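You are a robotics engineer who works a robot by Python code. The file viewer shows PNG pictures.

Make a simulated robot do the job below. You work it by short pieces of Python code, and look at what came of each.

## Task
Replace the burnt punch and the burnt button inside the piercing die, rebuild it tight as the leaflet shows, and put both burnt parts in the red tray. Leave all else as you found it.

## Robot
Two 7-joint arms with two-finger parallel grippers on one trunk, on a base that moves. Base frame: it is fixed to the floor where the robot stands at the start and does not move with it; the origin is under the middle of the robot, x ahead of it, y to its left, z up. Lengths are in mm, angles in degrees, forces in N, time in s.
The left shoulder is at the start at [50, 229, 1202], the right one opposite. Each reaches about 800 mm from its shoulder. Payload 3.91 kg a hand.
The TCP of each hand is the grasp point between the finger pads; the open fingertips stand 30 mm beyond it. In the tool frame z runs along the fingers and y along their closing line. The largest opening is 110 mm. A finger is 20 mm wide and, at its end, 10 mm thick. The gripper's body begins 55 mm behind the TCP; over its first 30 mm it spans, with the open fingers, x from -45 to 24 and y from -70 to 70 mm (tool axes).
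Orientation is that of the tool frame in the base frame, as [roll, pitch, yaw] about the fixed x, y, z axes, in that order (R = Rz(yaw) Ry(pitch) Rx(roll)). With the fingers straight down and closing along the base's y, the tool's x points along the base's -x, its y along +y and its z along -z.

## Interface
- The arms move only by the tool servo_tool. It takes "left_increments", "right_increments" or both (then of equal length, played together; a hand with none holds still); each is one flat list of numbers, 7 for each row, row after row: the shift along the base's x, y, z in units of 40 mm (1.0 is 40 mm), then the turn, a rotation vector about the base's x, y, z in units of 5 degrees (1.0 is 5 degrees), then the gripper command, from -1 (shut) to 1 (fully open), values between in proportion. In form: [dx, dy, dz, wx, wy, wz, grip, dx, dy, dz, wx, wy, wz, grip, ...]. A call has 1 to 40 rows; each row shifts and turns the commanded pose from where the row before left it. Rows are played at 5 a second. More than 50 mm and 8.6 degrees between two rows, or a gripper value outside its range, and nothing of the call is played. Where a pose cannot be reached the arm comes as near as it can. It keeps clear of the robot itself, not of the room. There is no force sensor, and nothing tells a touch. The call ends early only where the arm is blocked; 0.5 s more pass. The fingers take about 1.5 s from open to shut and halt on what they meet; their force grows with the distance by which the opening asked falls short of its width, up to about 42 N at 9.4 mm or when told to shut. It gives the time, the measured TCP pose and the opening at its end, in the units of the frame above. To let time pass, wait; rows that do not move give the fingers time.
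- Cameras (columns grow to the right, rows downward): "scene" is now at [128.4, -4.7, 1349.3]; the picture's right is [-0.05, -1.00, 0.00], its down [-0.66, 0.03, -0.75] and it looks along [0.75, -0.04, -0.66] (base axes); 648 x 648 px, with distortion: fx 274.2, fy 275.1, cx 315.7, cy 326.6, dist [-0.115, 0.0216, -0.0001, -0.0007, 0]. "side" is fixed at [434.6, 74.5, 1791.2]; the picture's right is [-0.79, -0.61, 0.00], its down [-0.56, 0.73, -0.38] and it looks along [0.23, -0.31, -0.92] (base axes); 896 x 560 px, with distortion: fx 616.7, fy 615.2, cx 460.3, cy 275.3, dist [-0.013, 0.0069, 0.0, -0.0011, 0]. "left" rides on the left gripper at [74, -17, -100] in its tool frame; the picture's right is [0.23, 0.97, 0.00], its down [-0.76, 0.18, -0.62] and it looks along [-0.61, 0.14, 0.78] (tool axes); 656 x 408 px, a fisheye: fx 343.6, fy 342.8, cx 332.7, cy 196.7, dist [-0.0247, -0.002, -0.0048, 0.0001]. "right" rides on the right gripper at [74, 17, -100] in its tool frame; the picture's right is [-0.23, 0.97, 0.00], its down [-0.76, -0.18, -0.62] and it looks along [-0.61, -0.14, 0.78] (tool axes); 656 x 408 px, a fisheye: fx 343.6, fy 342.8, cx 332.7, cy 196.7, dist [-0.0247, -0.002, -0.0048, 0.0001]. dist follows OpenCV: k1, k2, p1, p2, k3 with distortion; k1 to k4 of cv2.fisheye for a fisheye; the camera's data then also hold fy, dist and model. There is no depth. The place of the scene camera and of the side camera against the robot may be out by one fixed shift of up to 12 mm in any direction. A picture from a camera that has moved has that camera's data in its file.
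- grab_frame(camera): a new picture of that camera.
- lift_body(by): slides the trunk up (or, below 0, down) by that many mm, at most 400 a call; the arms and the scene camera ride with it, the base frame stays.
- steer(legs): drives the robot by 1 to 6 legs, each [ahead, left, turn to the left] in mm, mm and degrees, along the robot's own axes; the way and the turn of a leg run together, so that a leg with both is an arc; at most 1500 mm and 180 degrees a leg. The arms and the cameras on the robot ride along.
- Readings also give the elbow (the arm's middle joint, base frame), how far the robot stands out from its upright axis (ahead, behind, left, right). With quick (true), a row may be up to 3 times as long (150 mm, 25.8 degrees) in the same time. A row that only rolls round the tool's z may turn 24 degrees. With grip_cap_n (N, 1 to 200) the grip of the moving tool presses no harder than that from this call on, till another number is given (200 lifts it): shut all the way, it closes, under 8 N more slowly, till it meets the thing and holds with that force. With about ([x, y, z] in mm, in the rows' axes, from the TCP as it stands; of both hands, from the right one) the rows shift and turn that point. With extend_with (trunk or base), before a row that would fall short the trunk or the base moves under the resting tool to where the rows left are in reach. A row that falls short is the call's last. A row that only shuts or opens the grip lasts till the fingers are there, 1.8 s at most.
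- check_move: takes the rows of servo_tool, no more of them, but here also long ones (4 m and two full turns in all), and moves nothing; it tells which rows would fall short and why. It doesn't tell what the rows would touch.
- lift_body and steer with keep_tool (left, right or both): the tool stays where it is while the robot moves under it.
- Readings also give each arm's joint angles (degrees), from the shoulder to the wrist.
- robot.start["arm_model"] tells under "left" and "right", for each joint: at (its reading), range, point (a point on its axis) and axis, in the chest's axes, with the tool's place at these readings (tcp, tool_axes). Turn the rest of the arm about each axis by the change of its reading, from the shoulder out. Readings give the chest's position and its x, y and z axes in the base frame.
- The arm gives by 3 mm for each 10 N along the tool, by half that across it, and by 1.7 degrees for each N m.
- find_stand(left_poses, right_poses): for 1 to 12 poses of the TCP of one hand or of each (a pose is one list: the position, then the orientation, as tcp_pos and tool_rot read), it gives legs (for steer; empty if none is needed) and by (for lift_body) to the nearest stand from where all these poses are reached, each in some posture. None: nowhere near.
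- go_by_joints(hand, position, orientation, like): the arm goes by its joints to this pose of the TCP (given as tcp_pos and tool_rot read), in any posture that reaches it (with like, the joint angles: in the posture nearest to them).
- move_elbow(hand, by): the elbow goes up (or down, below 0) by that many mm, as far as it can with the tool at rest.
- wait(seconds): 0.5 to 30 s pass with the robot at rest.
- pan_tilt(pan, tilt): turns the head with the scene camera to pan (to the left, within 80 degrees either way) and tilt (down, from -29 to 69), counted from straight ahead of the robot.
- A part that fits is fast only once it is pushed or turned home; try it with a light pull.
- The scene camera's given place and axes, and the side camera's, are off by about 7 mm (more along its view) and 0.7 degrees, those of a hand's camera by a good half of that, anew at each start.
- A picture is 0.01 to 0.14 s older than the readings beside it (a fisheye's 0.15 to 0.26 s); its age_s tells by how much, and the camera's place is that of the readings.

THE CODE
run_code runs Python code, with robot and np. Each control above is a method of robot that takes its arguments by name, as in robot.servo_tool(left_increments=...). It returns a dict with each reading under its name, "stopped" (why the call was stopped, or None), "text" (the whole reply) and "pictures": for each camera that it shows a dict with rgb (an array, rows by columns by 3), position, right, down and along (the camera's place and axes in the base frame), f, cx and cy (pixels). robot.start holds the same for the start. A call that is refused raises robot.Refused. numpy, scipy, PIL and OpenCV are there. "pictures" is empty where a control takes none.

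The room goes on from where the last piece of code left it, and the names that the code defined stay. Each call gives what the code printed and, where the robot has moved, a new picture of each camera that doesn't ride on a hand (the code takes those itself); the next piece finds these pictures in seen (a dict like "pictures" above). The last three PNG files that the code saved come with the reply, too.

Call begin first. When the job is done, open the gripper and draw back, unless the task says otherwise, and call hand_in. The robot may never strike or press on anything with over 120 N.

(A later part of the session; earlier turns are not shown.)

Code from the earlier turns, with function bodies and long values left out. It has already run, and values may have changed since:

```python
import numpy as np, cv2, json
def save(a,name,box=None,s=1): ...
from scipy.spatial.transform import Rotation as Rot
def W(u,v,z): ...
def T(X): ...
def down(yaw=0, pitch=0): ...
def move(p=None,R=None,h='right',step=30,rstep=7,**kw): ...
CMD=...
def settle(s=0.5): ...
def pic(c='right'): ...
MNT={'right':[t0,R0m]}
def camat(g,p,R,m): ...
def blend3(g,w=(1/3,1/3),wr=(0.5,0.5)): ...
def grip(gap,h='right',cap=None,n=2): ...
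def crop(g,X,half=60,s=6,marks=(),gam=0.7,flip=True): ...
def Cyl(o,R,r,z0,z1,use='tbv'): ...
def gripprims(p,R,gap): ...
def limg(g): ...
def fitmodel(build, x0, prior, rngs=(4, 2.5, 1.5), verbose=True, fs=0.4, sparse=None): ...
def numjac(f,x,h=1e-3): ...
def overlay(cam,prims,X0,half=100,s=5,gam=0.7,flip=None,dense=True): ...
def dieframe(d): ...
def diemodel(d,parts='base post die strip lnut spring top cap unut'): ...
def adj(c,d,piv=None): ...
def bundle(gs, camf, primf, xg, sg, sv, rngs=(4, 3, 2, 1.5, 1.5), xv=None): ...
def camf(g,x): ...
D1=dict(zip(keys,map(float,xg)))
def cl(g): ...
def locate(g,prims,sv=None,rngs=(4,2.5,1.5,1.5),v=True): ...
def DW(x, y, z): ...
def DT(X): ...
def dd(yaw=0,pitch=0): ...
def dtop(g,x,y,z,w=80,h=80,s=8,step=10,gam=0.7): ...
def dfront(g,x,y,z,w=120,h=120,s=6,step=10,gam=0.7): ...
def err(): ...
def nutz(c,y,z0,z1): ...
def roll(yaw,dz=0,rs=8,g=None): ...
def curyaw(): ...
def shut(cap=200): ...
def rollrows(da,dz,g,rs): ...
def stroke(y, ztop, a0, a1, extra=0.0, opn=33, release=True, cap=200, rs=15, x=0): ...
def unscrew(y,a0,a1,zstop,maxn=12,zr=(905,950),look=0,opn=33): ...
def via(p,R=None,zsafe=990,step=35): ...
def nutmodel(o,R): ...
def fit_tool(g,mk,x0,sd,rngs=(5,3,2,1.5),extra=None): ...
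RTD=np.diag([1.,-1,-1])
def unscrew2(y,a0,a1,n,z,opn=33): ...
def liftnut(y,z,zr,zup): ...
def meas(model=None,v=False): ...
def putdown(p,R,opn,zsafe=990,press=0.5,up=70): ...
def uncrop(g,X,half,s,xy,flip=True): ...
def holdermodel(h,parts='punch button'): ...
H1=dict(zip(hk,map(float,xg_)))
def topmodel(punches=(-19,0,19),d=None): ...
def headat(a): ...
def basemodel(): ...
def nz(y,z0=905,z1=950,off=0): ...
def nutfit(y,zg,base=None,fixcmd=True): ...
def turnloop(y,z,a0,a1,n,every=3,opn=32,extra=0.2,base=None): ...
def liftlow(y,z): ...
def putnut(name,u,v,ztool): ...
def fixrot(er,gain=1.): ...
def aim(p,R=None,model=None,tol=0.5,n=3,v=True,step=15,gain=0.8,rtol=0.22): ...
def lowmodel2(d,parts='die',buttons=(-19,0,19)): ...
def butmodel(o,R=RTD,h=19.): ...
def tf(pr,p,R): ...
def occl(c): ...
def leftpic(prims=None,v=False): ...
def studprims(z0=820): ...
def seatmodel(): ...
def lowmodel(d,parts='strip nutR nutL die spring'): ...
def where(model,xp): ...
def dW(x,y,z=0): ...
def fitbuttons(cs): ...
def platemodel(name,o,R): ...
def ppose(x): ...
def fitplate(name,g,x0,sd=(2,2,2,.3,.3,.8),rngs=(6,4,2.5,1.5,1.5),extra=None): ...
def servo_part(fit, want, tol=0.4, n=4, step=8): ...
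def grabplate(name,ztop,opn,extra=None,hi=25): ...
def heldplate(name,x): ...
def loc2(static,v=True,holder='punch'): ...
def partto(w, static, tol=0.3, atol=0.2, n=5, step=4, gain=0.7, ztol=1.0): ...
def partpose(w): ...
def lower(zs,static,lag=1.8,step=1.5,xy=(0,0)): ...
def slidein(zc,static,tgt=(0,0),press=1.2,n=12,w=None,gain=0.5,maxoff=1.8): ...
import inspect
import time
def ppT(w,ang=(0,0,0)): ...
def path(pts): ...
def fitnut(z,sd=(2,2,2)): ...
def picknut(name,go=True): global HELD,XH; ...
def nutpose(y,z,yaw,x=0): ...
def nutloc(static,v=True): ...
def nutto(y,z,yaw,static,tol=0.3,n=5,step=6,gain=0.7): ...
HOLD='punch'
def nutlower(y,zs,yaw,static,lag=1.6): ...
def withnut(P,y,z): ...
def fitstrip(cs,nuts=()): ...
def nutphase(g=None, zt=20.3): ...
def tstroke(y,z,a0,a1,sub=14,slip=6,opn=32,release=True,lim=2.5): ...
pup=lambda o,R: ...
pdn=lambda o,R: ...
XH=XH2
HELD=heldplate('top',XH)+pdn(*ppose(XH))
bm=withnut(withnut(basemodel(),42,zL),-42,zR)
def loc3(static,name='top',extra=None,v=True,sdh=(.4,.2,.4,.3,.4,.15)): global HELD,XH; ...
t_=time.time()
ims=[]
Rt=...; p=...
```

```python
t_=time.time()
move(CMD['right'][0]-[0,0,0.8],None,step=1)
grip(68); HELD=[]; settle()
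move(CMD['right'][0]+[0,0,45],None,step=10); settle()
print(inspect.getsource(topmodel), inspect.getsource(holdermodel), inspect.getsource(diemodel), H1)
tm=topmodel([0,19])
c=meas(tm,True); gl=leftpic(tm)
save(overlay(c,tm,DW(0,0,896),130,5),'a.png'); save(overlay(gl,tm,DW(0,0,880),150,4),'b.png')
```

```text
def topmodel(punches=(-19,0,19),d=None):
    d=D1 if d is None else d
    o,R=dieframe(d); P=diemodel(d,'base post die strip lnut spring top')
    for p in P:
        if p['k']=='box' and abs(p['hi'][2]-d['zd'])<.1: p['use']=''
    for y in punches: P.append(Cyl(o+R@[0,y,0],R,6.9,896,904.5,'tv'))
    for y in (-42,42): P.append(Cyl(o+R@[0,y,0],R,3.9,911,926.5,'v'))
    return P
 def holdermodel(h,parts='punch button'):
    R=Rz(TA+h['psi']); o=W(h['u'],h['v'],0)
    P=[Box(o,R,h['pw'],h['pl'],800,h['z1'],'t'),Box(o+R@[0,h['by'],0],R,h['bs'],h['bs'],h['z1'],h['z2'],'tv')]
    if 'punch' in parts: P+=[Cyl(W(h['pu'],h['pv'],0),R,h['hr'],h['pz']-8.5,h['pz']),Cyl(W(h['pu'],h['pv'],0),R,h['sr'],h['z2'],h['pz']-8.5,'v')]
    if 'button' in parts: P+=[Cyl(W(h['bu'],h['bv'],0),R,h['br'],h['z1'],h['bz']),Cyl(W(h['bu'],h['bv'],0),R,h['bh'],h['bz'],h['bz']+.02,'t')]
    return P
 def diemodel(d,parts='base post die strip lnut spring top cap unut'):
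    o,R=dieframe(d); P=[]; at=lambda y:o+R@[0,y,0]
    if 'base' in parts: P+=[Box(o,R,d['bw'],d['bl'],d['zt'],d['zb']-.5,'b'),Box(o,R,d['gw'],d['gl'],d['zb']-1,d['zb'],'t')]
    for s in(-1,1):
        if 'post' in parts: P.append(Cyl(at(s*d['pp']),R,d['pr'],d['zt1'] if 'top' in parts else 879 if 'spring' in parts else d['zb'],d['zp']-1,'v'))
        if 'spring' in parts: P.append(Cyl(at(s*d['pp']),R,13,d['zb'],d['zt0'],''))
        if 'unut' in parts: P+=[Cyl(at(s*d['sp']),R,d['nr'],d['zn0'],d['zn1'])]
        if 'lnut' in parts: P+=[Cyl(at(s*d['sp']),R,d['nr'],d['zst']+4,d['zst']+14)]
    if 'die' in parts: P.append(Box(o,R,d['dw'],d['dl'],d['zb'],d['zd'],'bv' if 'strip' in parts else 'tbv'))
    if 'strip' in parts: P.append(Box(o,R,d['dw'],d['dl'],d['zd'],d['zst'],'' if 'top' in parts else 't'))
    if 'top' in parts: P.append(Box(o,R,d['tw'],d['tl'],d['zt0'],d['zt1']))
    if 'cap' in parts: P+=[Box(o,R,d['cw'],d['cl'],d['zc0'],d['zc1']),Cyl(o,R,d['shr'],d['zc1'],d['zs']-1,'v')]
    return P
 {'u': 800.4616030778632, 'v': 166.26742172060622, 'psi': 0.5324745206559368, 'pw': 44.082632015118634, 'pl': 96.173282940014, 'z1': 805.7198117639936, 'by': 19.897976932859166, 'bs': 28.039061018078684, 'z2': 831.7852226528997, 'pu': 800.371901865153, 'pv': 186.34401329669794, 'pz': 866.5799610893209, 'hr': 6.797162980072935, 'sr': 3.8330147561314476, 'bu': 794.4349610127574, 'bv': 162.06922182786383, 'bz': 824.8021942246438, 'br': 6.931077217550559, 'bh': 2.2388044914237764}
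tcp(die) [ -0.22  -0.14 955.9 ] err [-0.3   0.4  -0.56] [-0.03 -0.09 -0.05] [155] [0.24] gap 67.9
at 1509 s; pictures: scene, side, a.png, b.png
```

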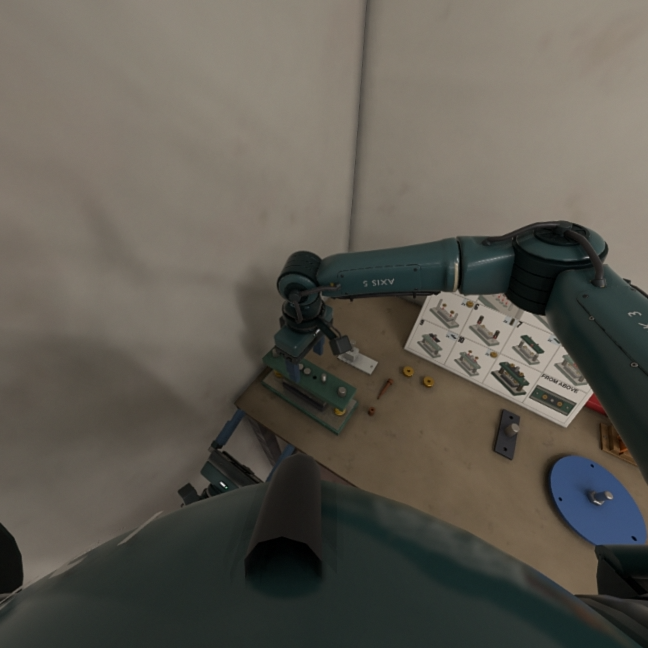

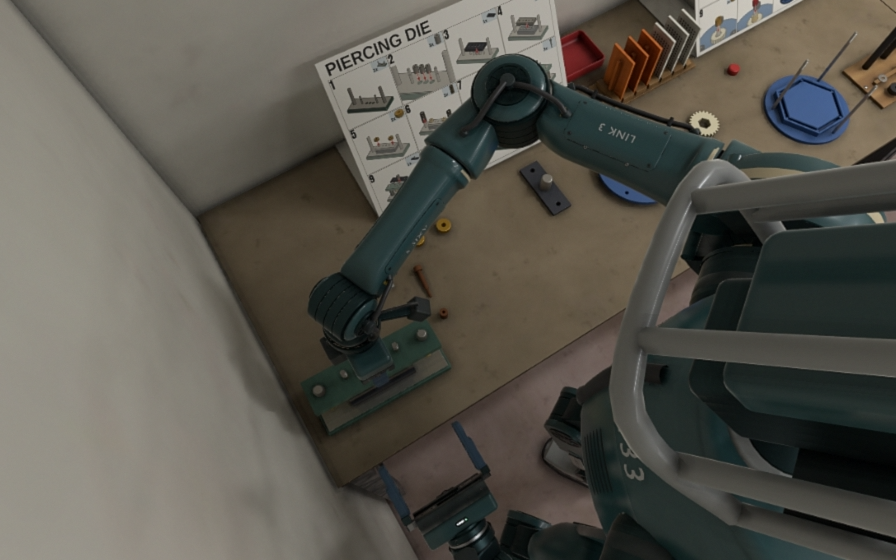

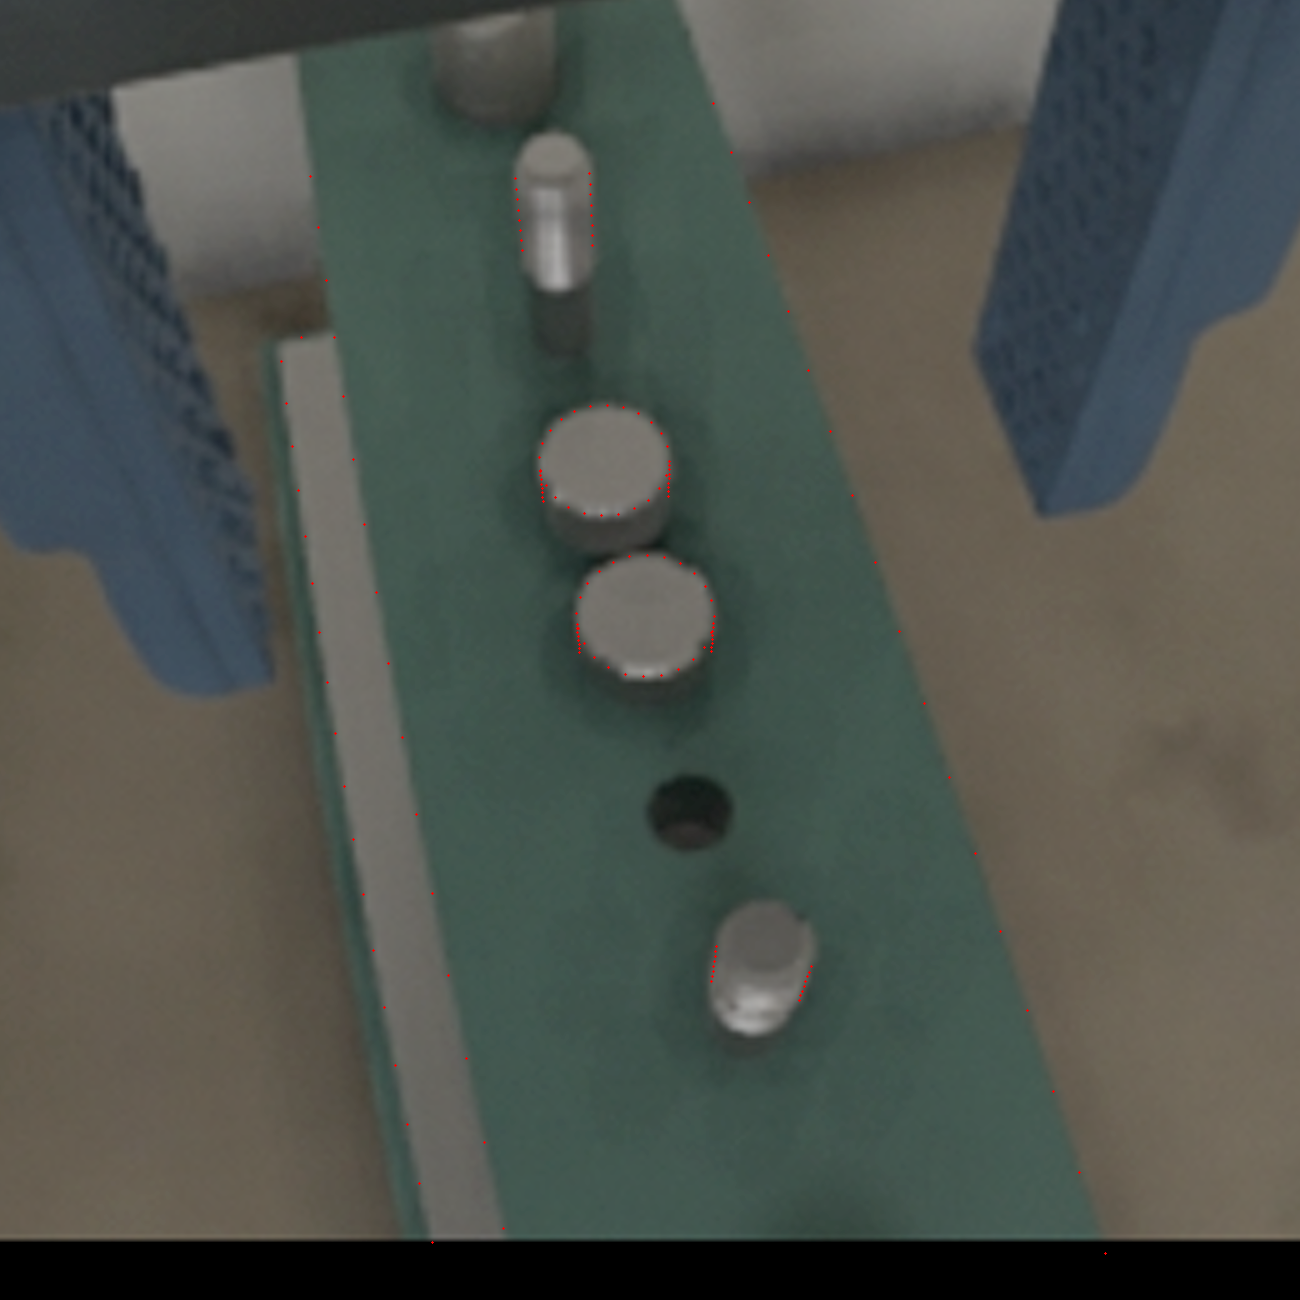

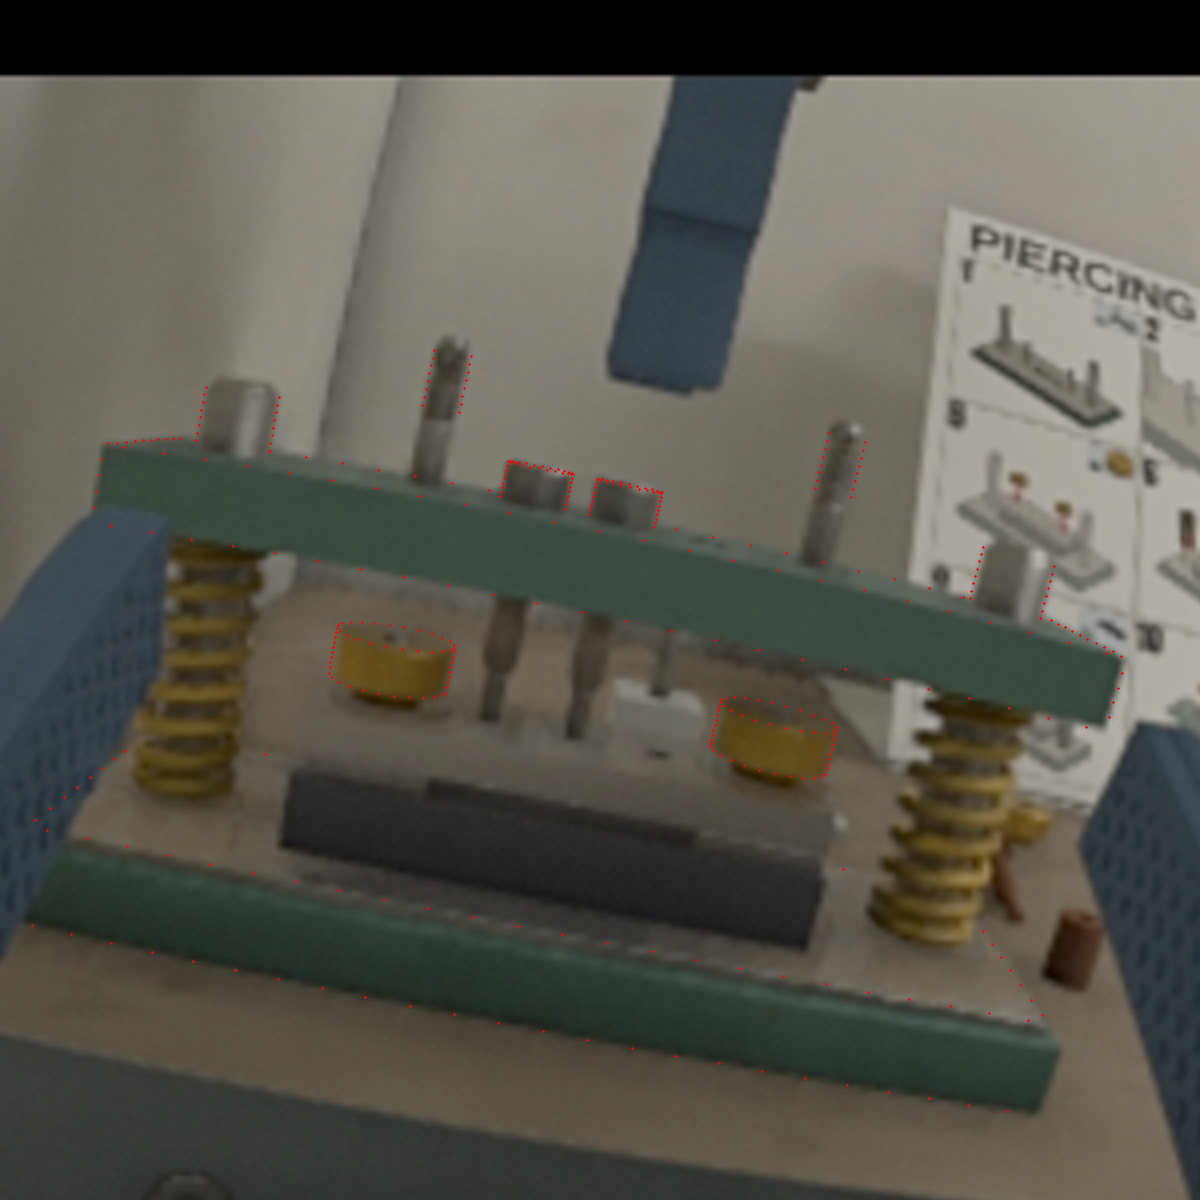

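```python
t_=time.time()
grip(34)
hm=holdermodel(H1,'punch'); ph=W(H1['pu'],H1['pv'],H1['pz'])
via(ph+[0,0,70],down(45),zsafe=985)
aim(ph+[0,0,45],down(45),hm,tol=0.6,n=3)
headm=lambda x:[Cyl(x[:3],RTD,6.85,-8.5,0,'tv'),Cyl(x[:3],RTD,3.9,-30,-8.5,'v')]
def fithead(z):
    x,cc=fit_tool(pic(),headm,[0,0,z],[2,2,1]); fithead.c=cc; return np.r_[x,0,0,0]
print(fithead(45))
c=aim(ph+[0,0,23],down(45),hm,tol=0.45,n=4,step=5,gain=0.6)
x=fithead(23); print(x,bundle.med)
save(overlay(c,hm,ph,110,5),'a.png'); print(time.time()-t_)
```

```text
aim 2 tcp(die) [149.49 -27.41 912.2 ] err [-0.43  0.14  0.62] [-0.19  0.03  0.01]
[ 0.26 -0.23 44.63  0.    0.    0.  ]
aim 2 tcp(die) [150.22 -27.87 889.31] err [ 0.29 -0.33 -0.27] [-0.13  0.07  0.11]
[-0.04  0.31 22.69  0.    0.    0.  ] [0.44]
28.01840615272522
at 1521 s; pictures: scene, side, a.png
```

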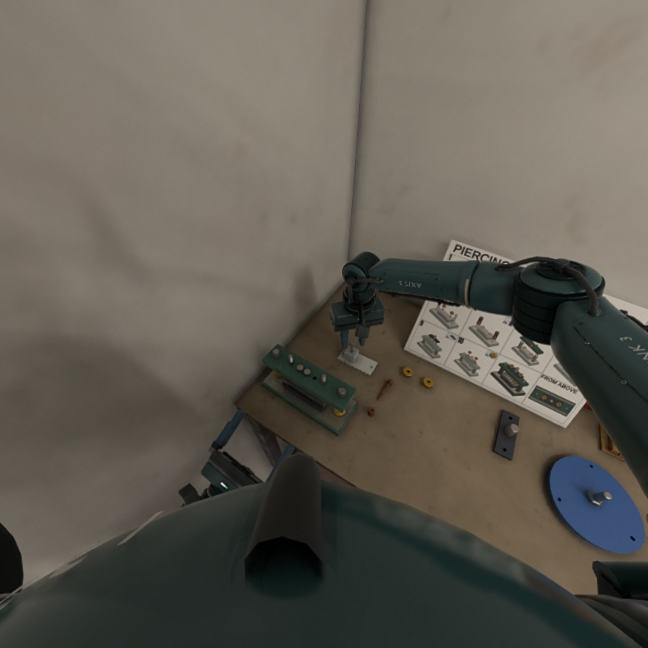

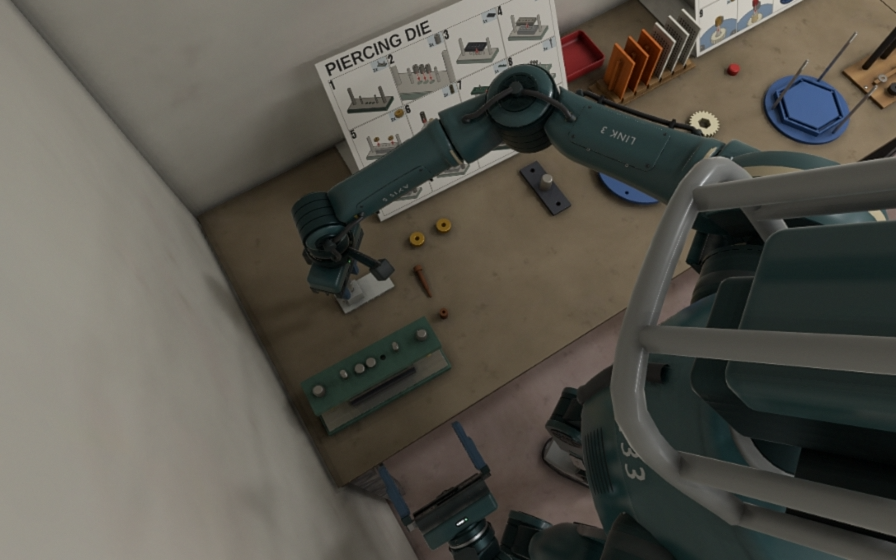

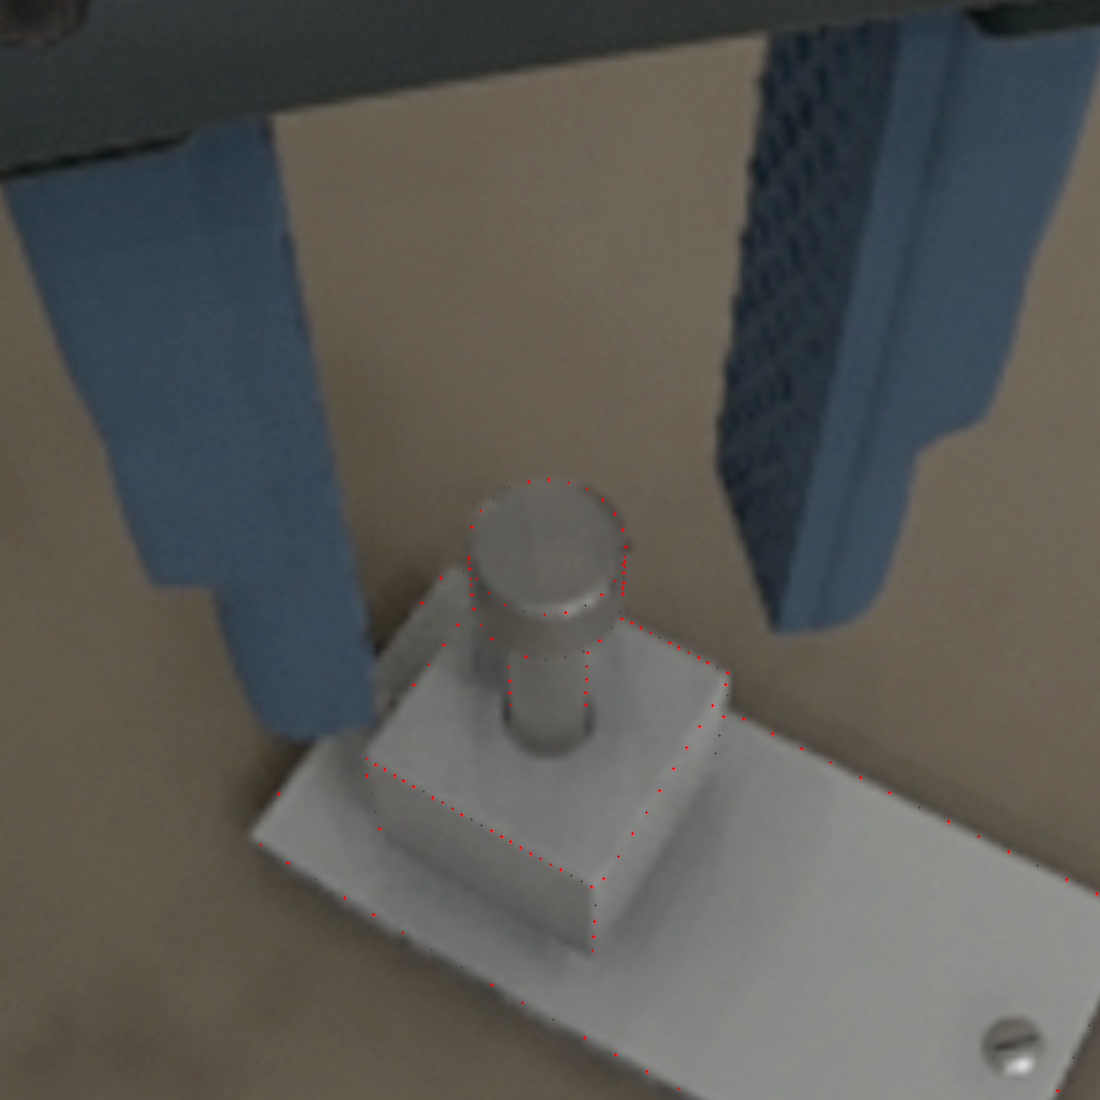

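```python
t_=time.time()
print(shut(30)); settle(); print(fithead(23)); p0=CMD['right'][0].copy()
move(p0+[0,0,14],None,step=2); move(p0+[0,0,34],None,step=3); settle(); x=fithead(23); print(x,err())
g1=pic(); HOLD=''
move([p0[0],p0[1],1012],None,step=20)
move(DW(0,-19,1012),dd(90),step=20,rstep=6)
move(DW(0,-19,990),None,step=10); settle(); x=fithead(23); print(x)
XH=x; o=x[:3]; HELD=[Cyl(o,RTD,6.9,-8.5,0,''),Cyl(o,RTD,4,-43,-8.5,''),Cyl(o,RTD,2.6,-60.5,-43,'')]
c=meas(tm,True); gl=leftpic(tm)
save(crop(c,c['tp']+c['tR']@[0,0,50],100,5),'a.png'); save(crop(gl,DW(0,-19,915),80,6,flip=False,marks=[c['tp']+c['tR']@(o+[0,0,60.5])]),'b.png'); print(time.time()-t_)
```

```text
12.5
[-0.01  0.77 23.07  0.    0.    0.  ]
[ 0.48  0.01 23.05  0.    0.    0.  ] ('e', array([ 0.56, -0.32,  0.32]), array([-0.07,  0.07,  0.  ]), 'gap', 12.5)
[ 0.57  0.03 23.13  0.    0.    0.  ]
tcp(die) [ -0.33 -19.05 990.13] err [-0.33 -0.04  0.13] [ 0.04 -0.04 -0.15] [57] [0.17] gap 12.5
25.30764079093933
at 1532 s; pictures: scene, side, a.png, b.png
```

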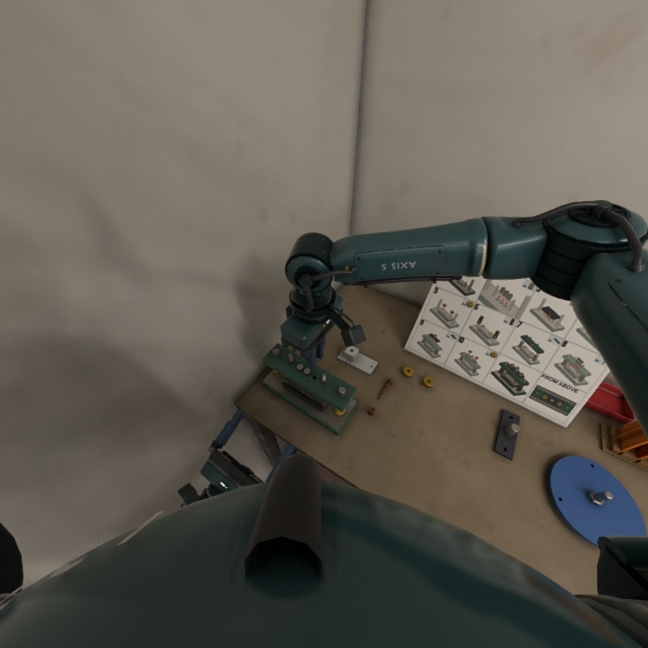

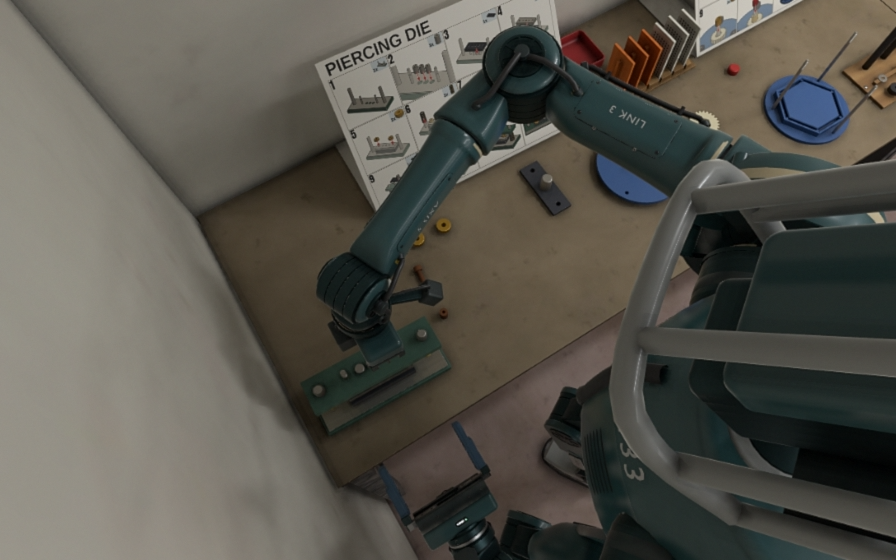

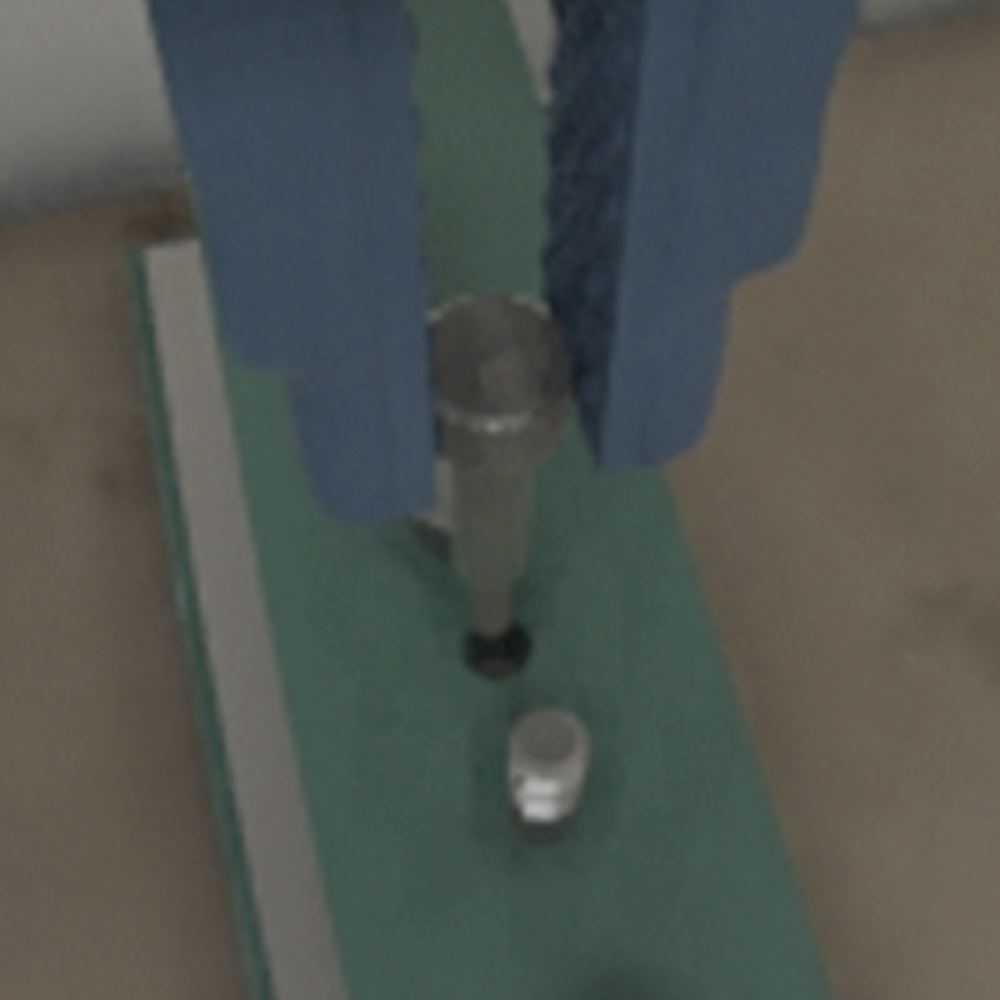

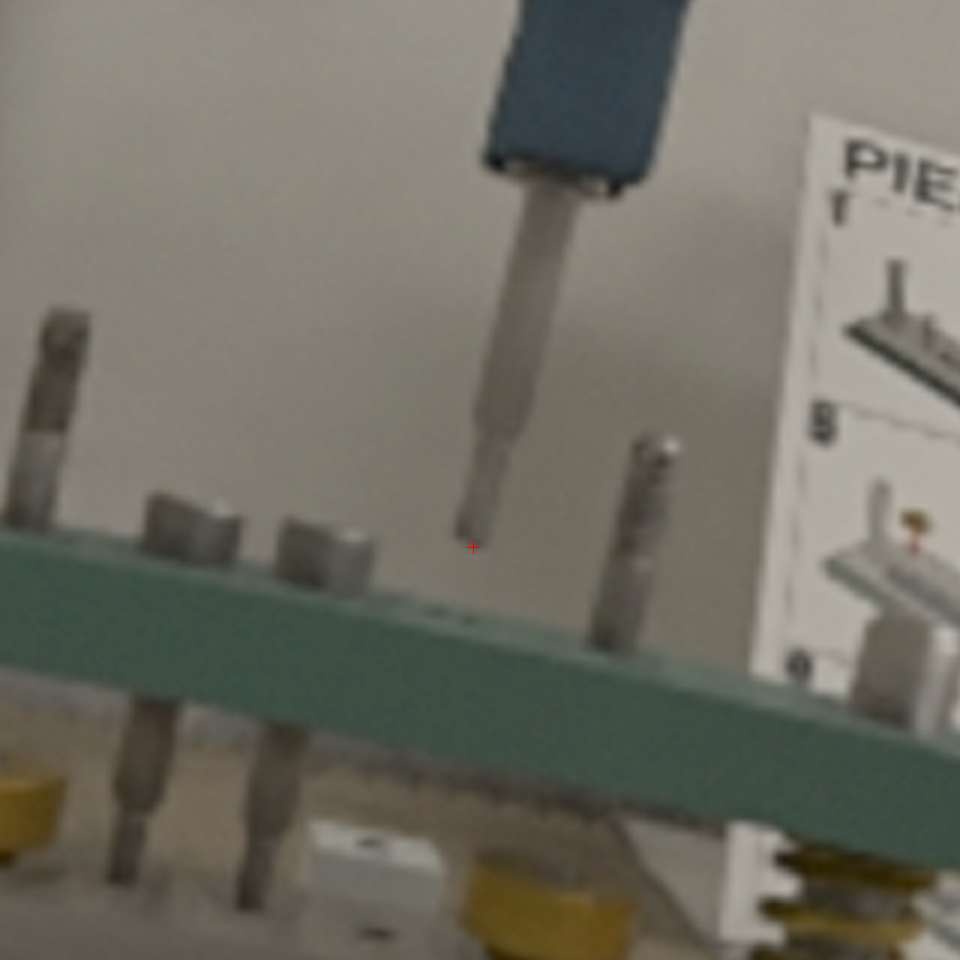

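```python
def punchprims(x):
    o=x[:3]; R=Rot.from_rotvec([x[3],x[4],0],degrees=True).as_matrix()@RTD
    return [Cyl(o,R,6.85,-8.5,0,'t'),Cyl(o,R,3.9,-41,-8.5,'v'),Cyl(o,R,3.2,-47,-41,''),Cyl(o,R,2.4,-60.5,-47,'v')],o+R@[0,0,-60.5]
XP=np.r_[XH[:3],0,0]
o_,R_=dieframe(D1)
tmh=tm+[Cyl(o_+R_@[0,-19,0],R_,4.35,896,896.02,'t')]
def locp(v=True):
    global XP,HELD
    settle(0.5); g=pic(); gl=pic('left'); c0=camat(g,*blend3(g,(.38,.38),(.7,.3)),MNT['right']); limg(c0); l0=cl(gl); limg(l0)
    H0=HELD; HELD=[]; l0['occ']=gripprims(c0['tp'],c0['tR'],g['gap'])
    def primf(x,i):
        c=adj(c0,x[:6]); return tmh+(holdermodel(H1,'') if i==0 else [])+[tf(q,c['tp'],c['tR']) for q in punchprims(x[6:])[0]]
    try: x,xv=bundle([c0,l0],lambda g_,x:adj(g_,x[:6]) if g_['cam']=='right' else g_,primf,np.r_[np.zeros(6),XP],[.7,.7,.7,.1,.1,.1,.3,.15,.4,.4,.6],[[1e-3]*6,[.6,.6,.6,.08,.08,.08]],(3,2.,1.5,1.5))
    finally: HELD=H0
    XP=x[6:].copy(); c=adj(c0,x[:6]); locp.c=c; locp.l=adj(l0,xv[1]); locp.pl=primf(x,1); locp.e=c['tp']-g['cp']
    head=DT(c['tp']+c['tR']@XP[:3]); tip=DT(c['tp']+c['tR']@punchprims(XP)[1])
    if v: print('head',head,'tip',tip,'XP',XP,'err',T(locp.e),bundle.n,bundle.med)
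    return head,tip
def punchto(z,xy=(0.05,-18.75),step=2):
    # put the middle of the punch on the hole's axis, head top at z
    Rt=dd(90); mid=0.35*XP[:3]+0.65*punchprims(XP)[1]; p=DW(xy[0],xy[1],z)-Rt@np.array([mid[0],mid[1],XP[2]]); move(p,Rt,step=step); return locp()
t_=time.time()
h,tp=locp()
for z in (960,952,944,936,925,914):
    h,tp=punchto(z,step=2 if z>930 else 3)
    if h[2]-z>2: print('held up'); break
    if z>=952: CMD['right'][0]=CMD['right'][0]+0.6*locp.e
save(overlay(locp.l,locp.pl,DW(0,-19,880),80,6),'a.png'); print(time.time()-t_)
```

```text
head [ -0.3  -19.49 966.92] tip [ -0.48 -18.92 906.43] XP [ 0.41  0.06 23.24 -0.26 -0.54] err [-0.27 -0.07  0.16] [242, 426] [0.15, 0.36]
head [ -0.05 -19.59 959.98] tip [ -0.41 -18.98 899.48] XP [ 0.37  0.07 23.36 -0.36 -0.59] err [-0.28 -0.5   0.1 ] [244, 428] [0.15, 0.38]
head [  0.11 -18.75 950.94] tip [ -0.18 -18.03 890.44] XP [ 0.3   0.05 23.4  -0.34 -0.69] err [-0.23  0.34 -1.02] [234, 424] [0.14, 0.38]
head [  0.73 -19.83 944.01] tip [  0.51 -19.03 883.52] XP [ 0.31  0.02 23.43 -0.27 -0.75] err [ 0.37 -0.6   0.04] [238, 415] [0.14, 0.38]
head [  0.97 -19.6  936.19] tip [  0.79 -18.7  875.7 ] XP [ 0.28 -0.03 23.4  -0.18 -0.83] err [ 0.68 -0.39  0.16] [233, 419] [0.16, 0.39]
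head [  0.63 -19.67 924.5 ] tip [  0.62 -18.86 864.  ] XP [ 0.25 -0.06 23.42 -0.07 -0.75] err [ 0.39 -0.4  -0.48] [236, 426] [0.12, 0.38]
head [  0.66 -19.64 914.14] tip [  0.67 -18.8  853.65] XP [ 0.25 -0.07 23.42 -0.06 -0.78] err [ 0.51 -0.39  0.14] [245, 420] [0.17, 0.39]
56.39919877052307
at 1543 s; pictures: scene, side, a.png
```

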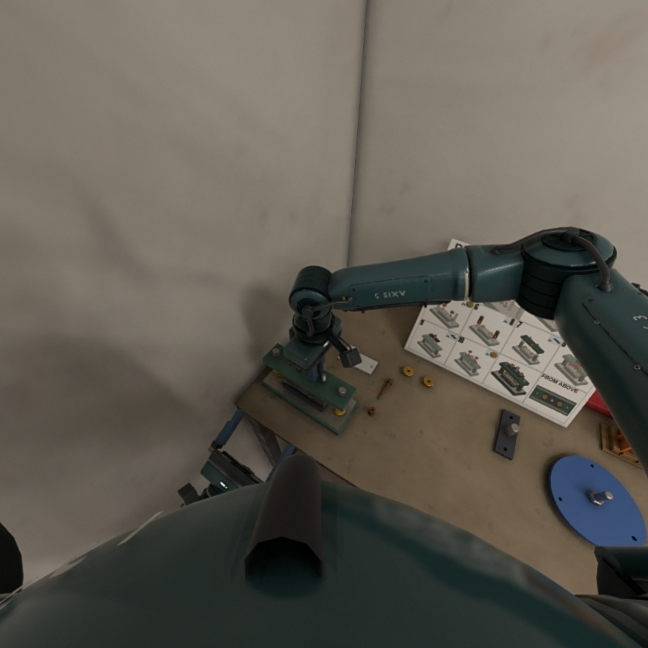

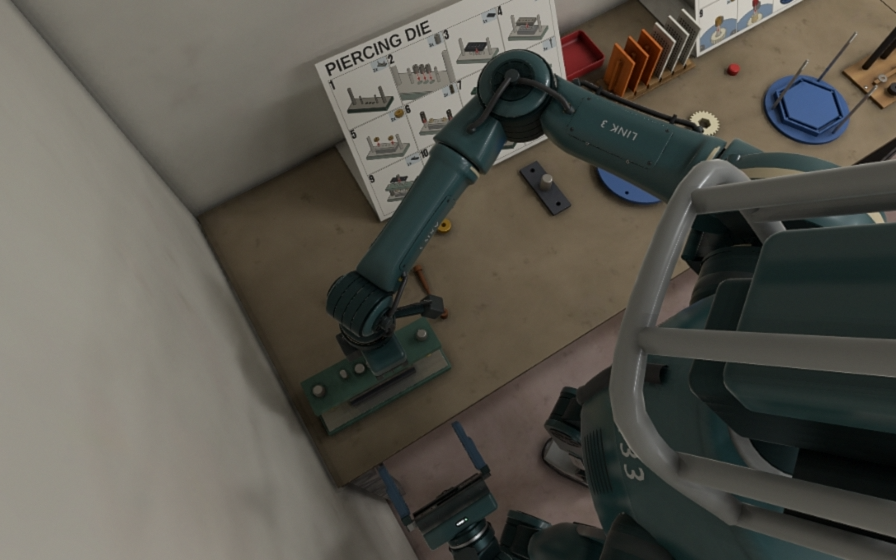

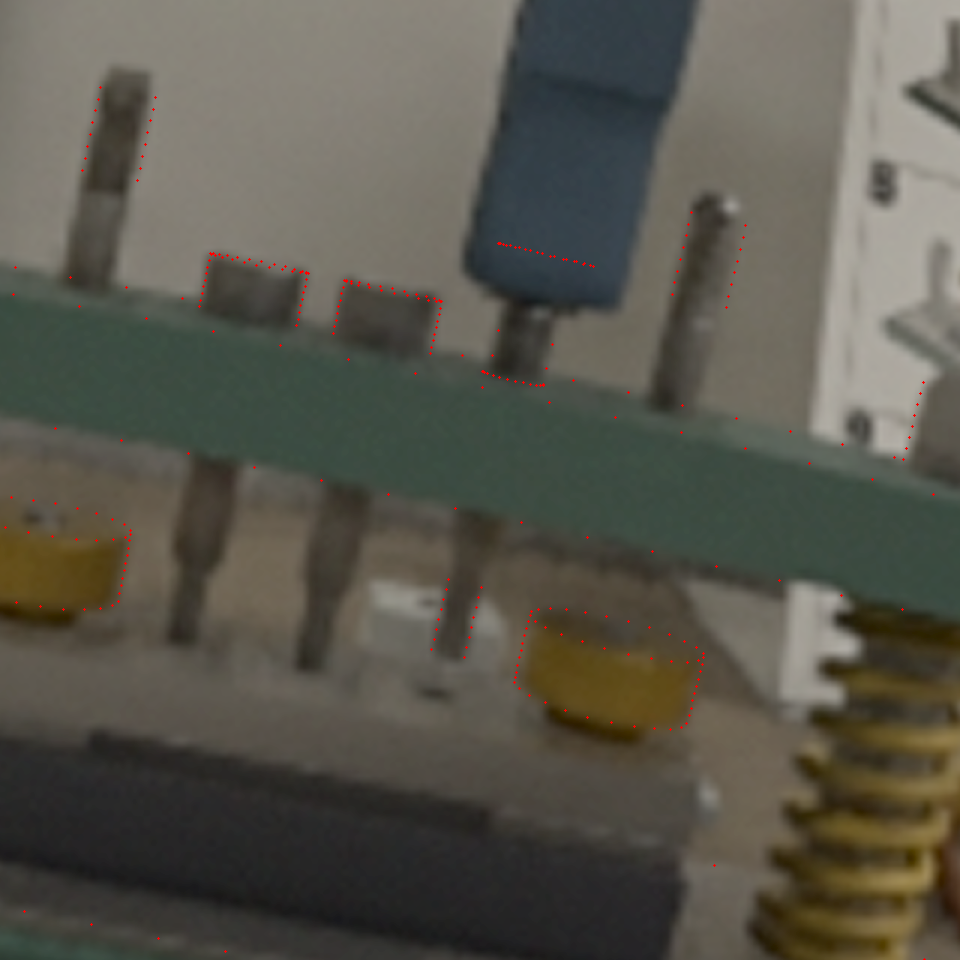

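```python
t_=time.time()
CMD['right'][0]=CMD['right'][0]+0.8*locp.e*[1,1,0]
h,tp=punchto(911.5,xy=(-0.05,-18.8),step=1)
if np.hypot(tp[0]+0.05,tp[1]+18.65)>0.45:
    CMD['right'][0]=CMD['right'][0]+0.7*dW(tp[0]+0.05,tp[1]+18.65,0); h,tp=punchto(911,xy=(-0.05,-18.8),step=1)
for z in (908.3,906,904.6):
    h,tp=punchto(z,xy=(-0.05,-18.8),step=1)
    if h[2]-z>1.5: print('held up'); break
save(overlay(locp.l,locp.pl,DW(0,-19,880),80,6),'a.png'); print(time.time()-t_)
```

```text
head [  0.06 -18.82 912.04] tip [  0.06 -18.04 851.54] XP [ 0.27 -0.08 23.42 -0.05 -0.73] err [0.06 0.53 0.54] [237, 421] [0.15, 0.38]
head [  0.67 -19.66 912.09] tip [  0.7  -18.82 851.6 ] XP [ 0.17 -0.09 23.31 -0.04 -0.76] err [ 0.63 -0.48  0.98] [246, 424] [0.13, 0.38]
head [  0.62 -19.43 909.4 ] tip [  0.66 -18.77 848.9 ] XP [ 0.2  -0.1  23.26 -0.04 -0.62] err [ 0.61 -0.09  1.05] [240, 423] [0.16, 0.37]
head [  0.55 -19.55 906.56] tip [  0.59 -18.82 846.07] XP [ 0.19 -0.1  23.22 -0.03 -0.66] err [ 0.53 -0.36  0.52] [239, 412] [0.15, 0.39]
head [ -0.07 -19.65 905.41] tip [  0.01 -18.69 844.92] XP [ 0.14 -0.11 23.16 -0.02 -0.66] err [-0.1  -0.54  0.75] [231, 410] [0.16, 0.38]
37.91307544708252
at 1549 s; pictures: scene, side, a.png
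```

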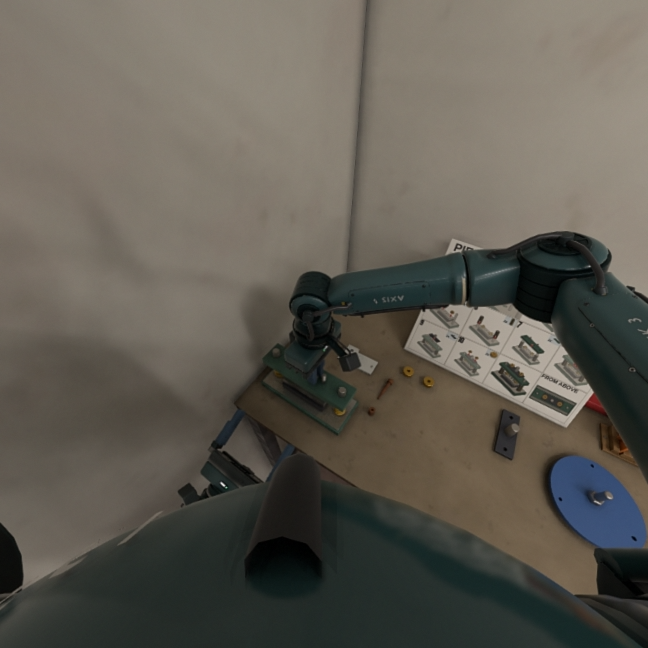

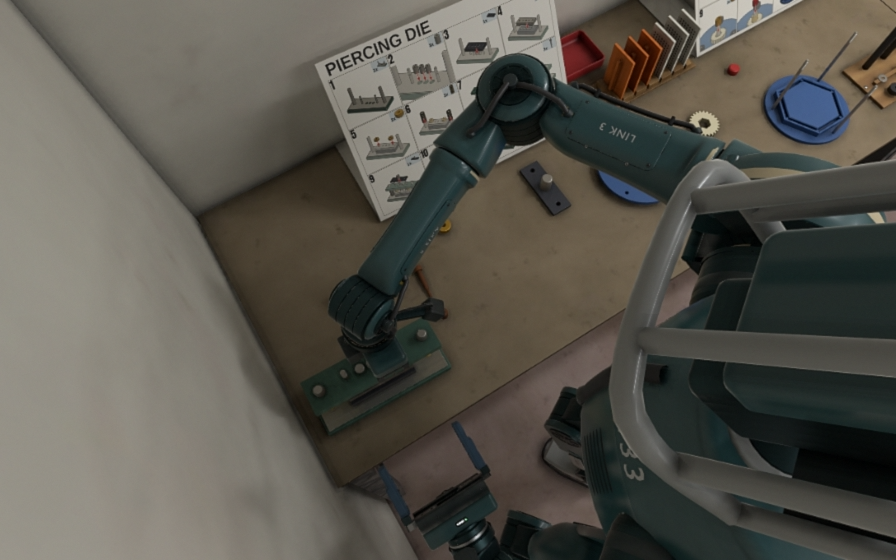

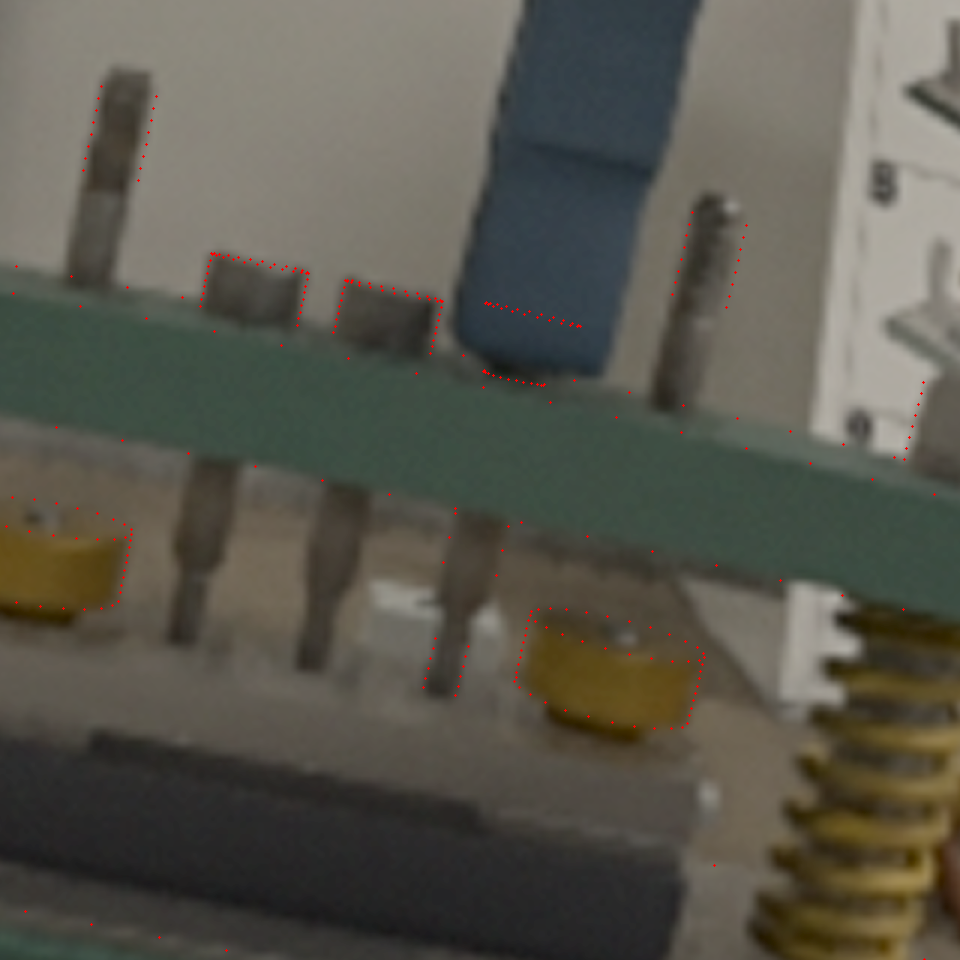

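```python
move(CMD['right'][0]-[0,0,0.9],None,step=1); h,tp=locp()
grip(30); HELD=[]; move(CMD['right'][0]+[0,0,12],None,step=5); grip(52); move(DW(0,0,965),None,step=12); settle()
tm=topmodel()
c=meas(tm,True); gl=leftpic(tm)
o_,R_=dieframe(D1)
def fitheads(cs):
    mk=lambda x:topmodel([])+[Cyl(o_+R_@[x[3*i],x[3*i+1],0],R_,6.9,896,x[3*i+2],'tv') for i in range(3)]
    x,xv=bundle(cs,lambda g,x:g,lambda x,i:mk(x),[0,-19,904.5,0,0,904.5,0,19,904.5],[1,1,2]*3,[[.5,.5,.5,.1,.1,.1]]*len(cs),(3,2,1.5,1.5)); return x.reshape(3,3)
print(fitheads([c,gl]))
save(overlay(c,tm,DW(0,0,896),130,4),'a.png'); save(crop(gl,DW(0,0,880),130,5,flip=False),'b.png')
```

```text
head [  0.27 -19.58 904.54] tip [  0.31 -18.7  844.05] XP [ 0.15 -0.13 23.14 -0.02 -0.63] err [ 0.25 -0.45  0.77] [239, 401] [0.16, 0.39]
tcp(die) [  0.26  -0.01 964.63] err [ 0.26 -0.02 -0.37] [0.07 0.06 0.06] [185] [0.34] gap 51.5
[[  0.17 -19.21 904.39]
 [ -0.05   0.33 904.37]
 [ -0.21  19.2  904.03]]
at 1555 s; pictures: scene, side, a.png, b.png
```

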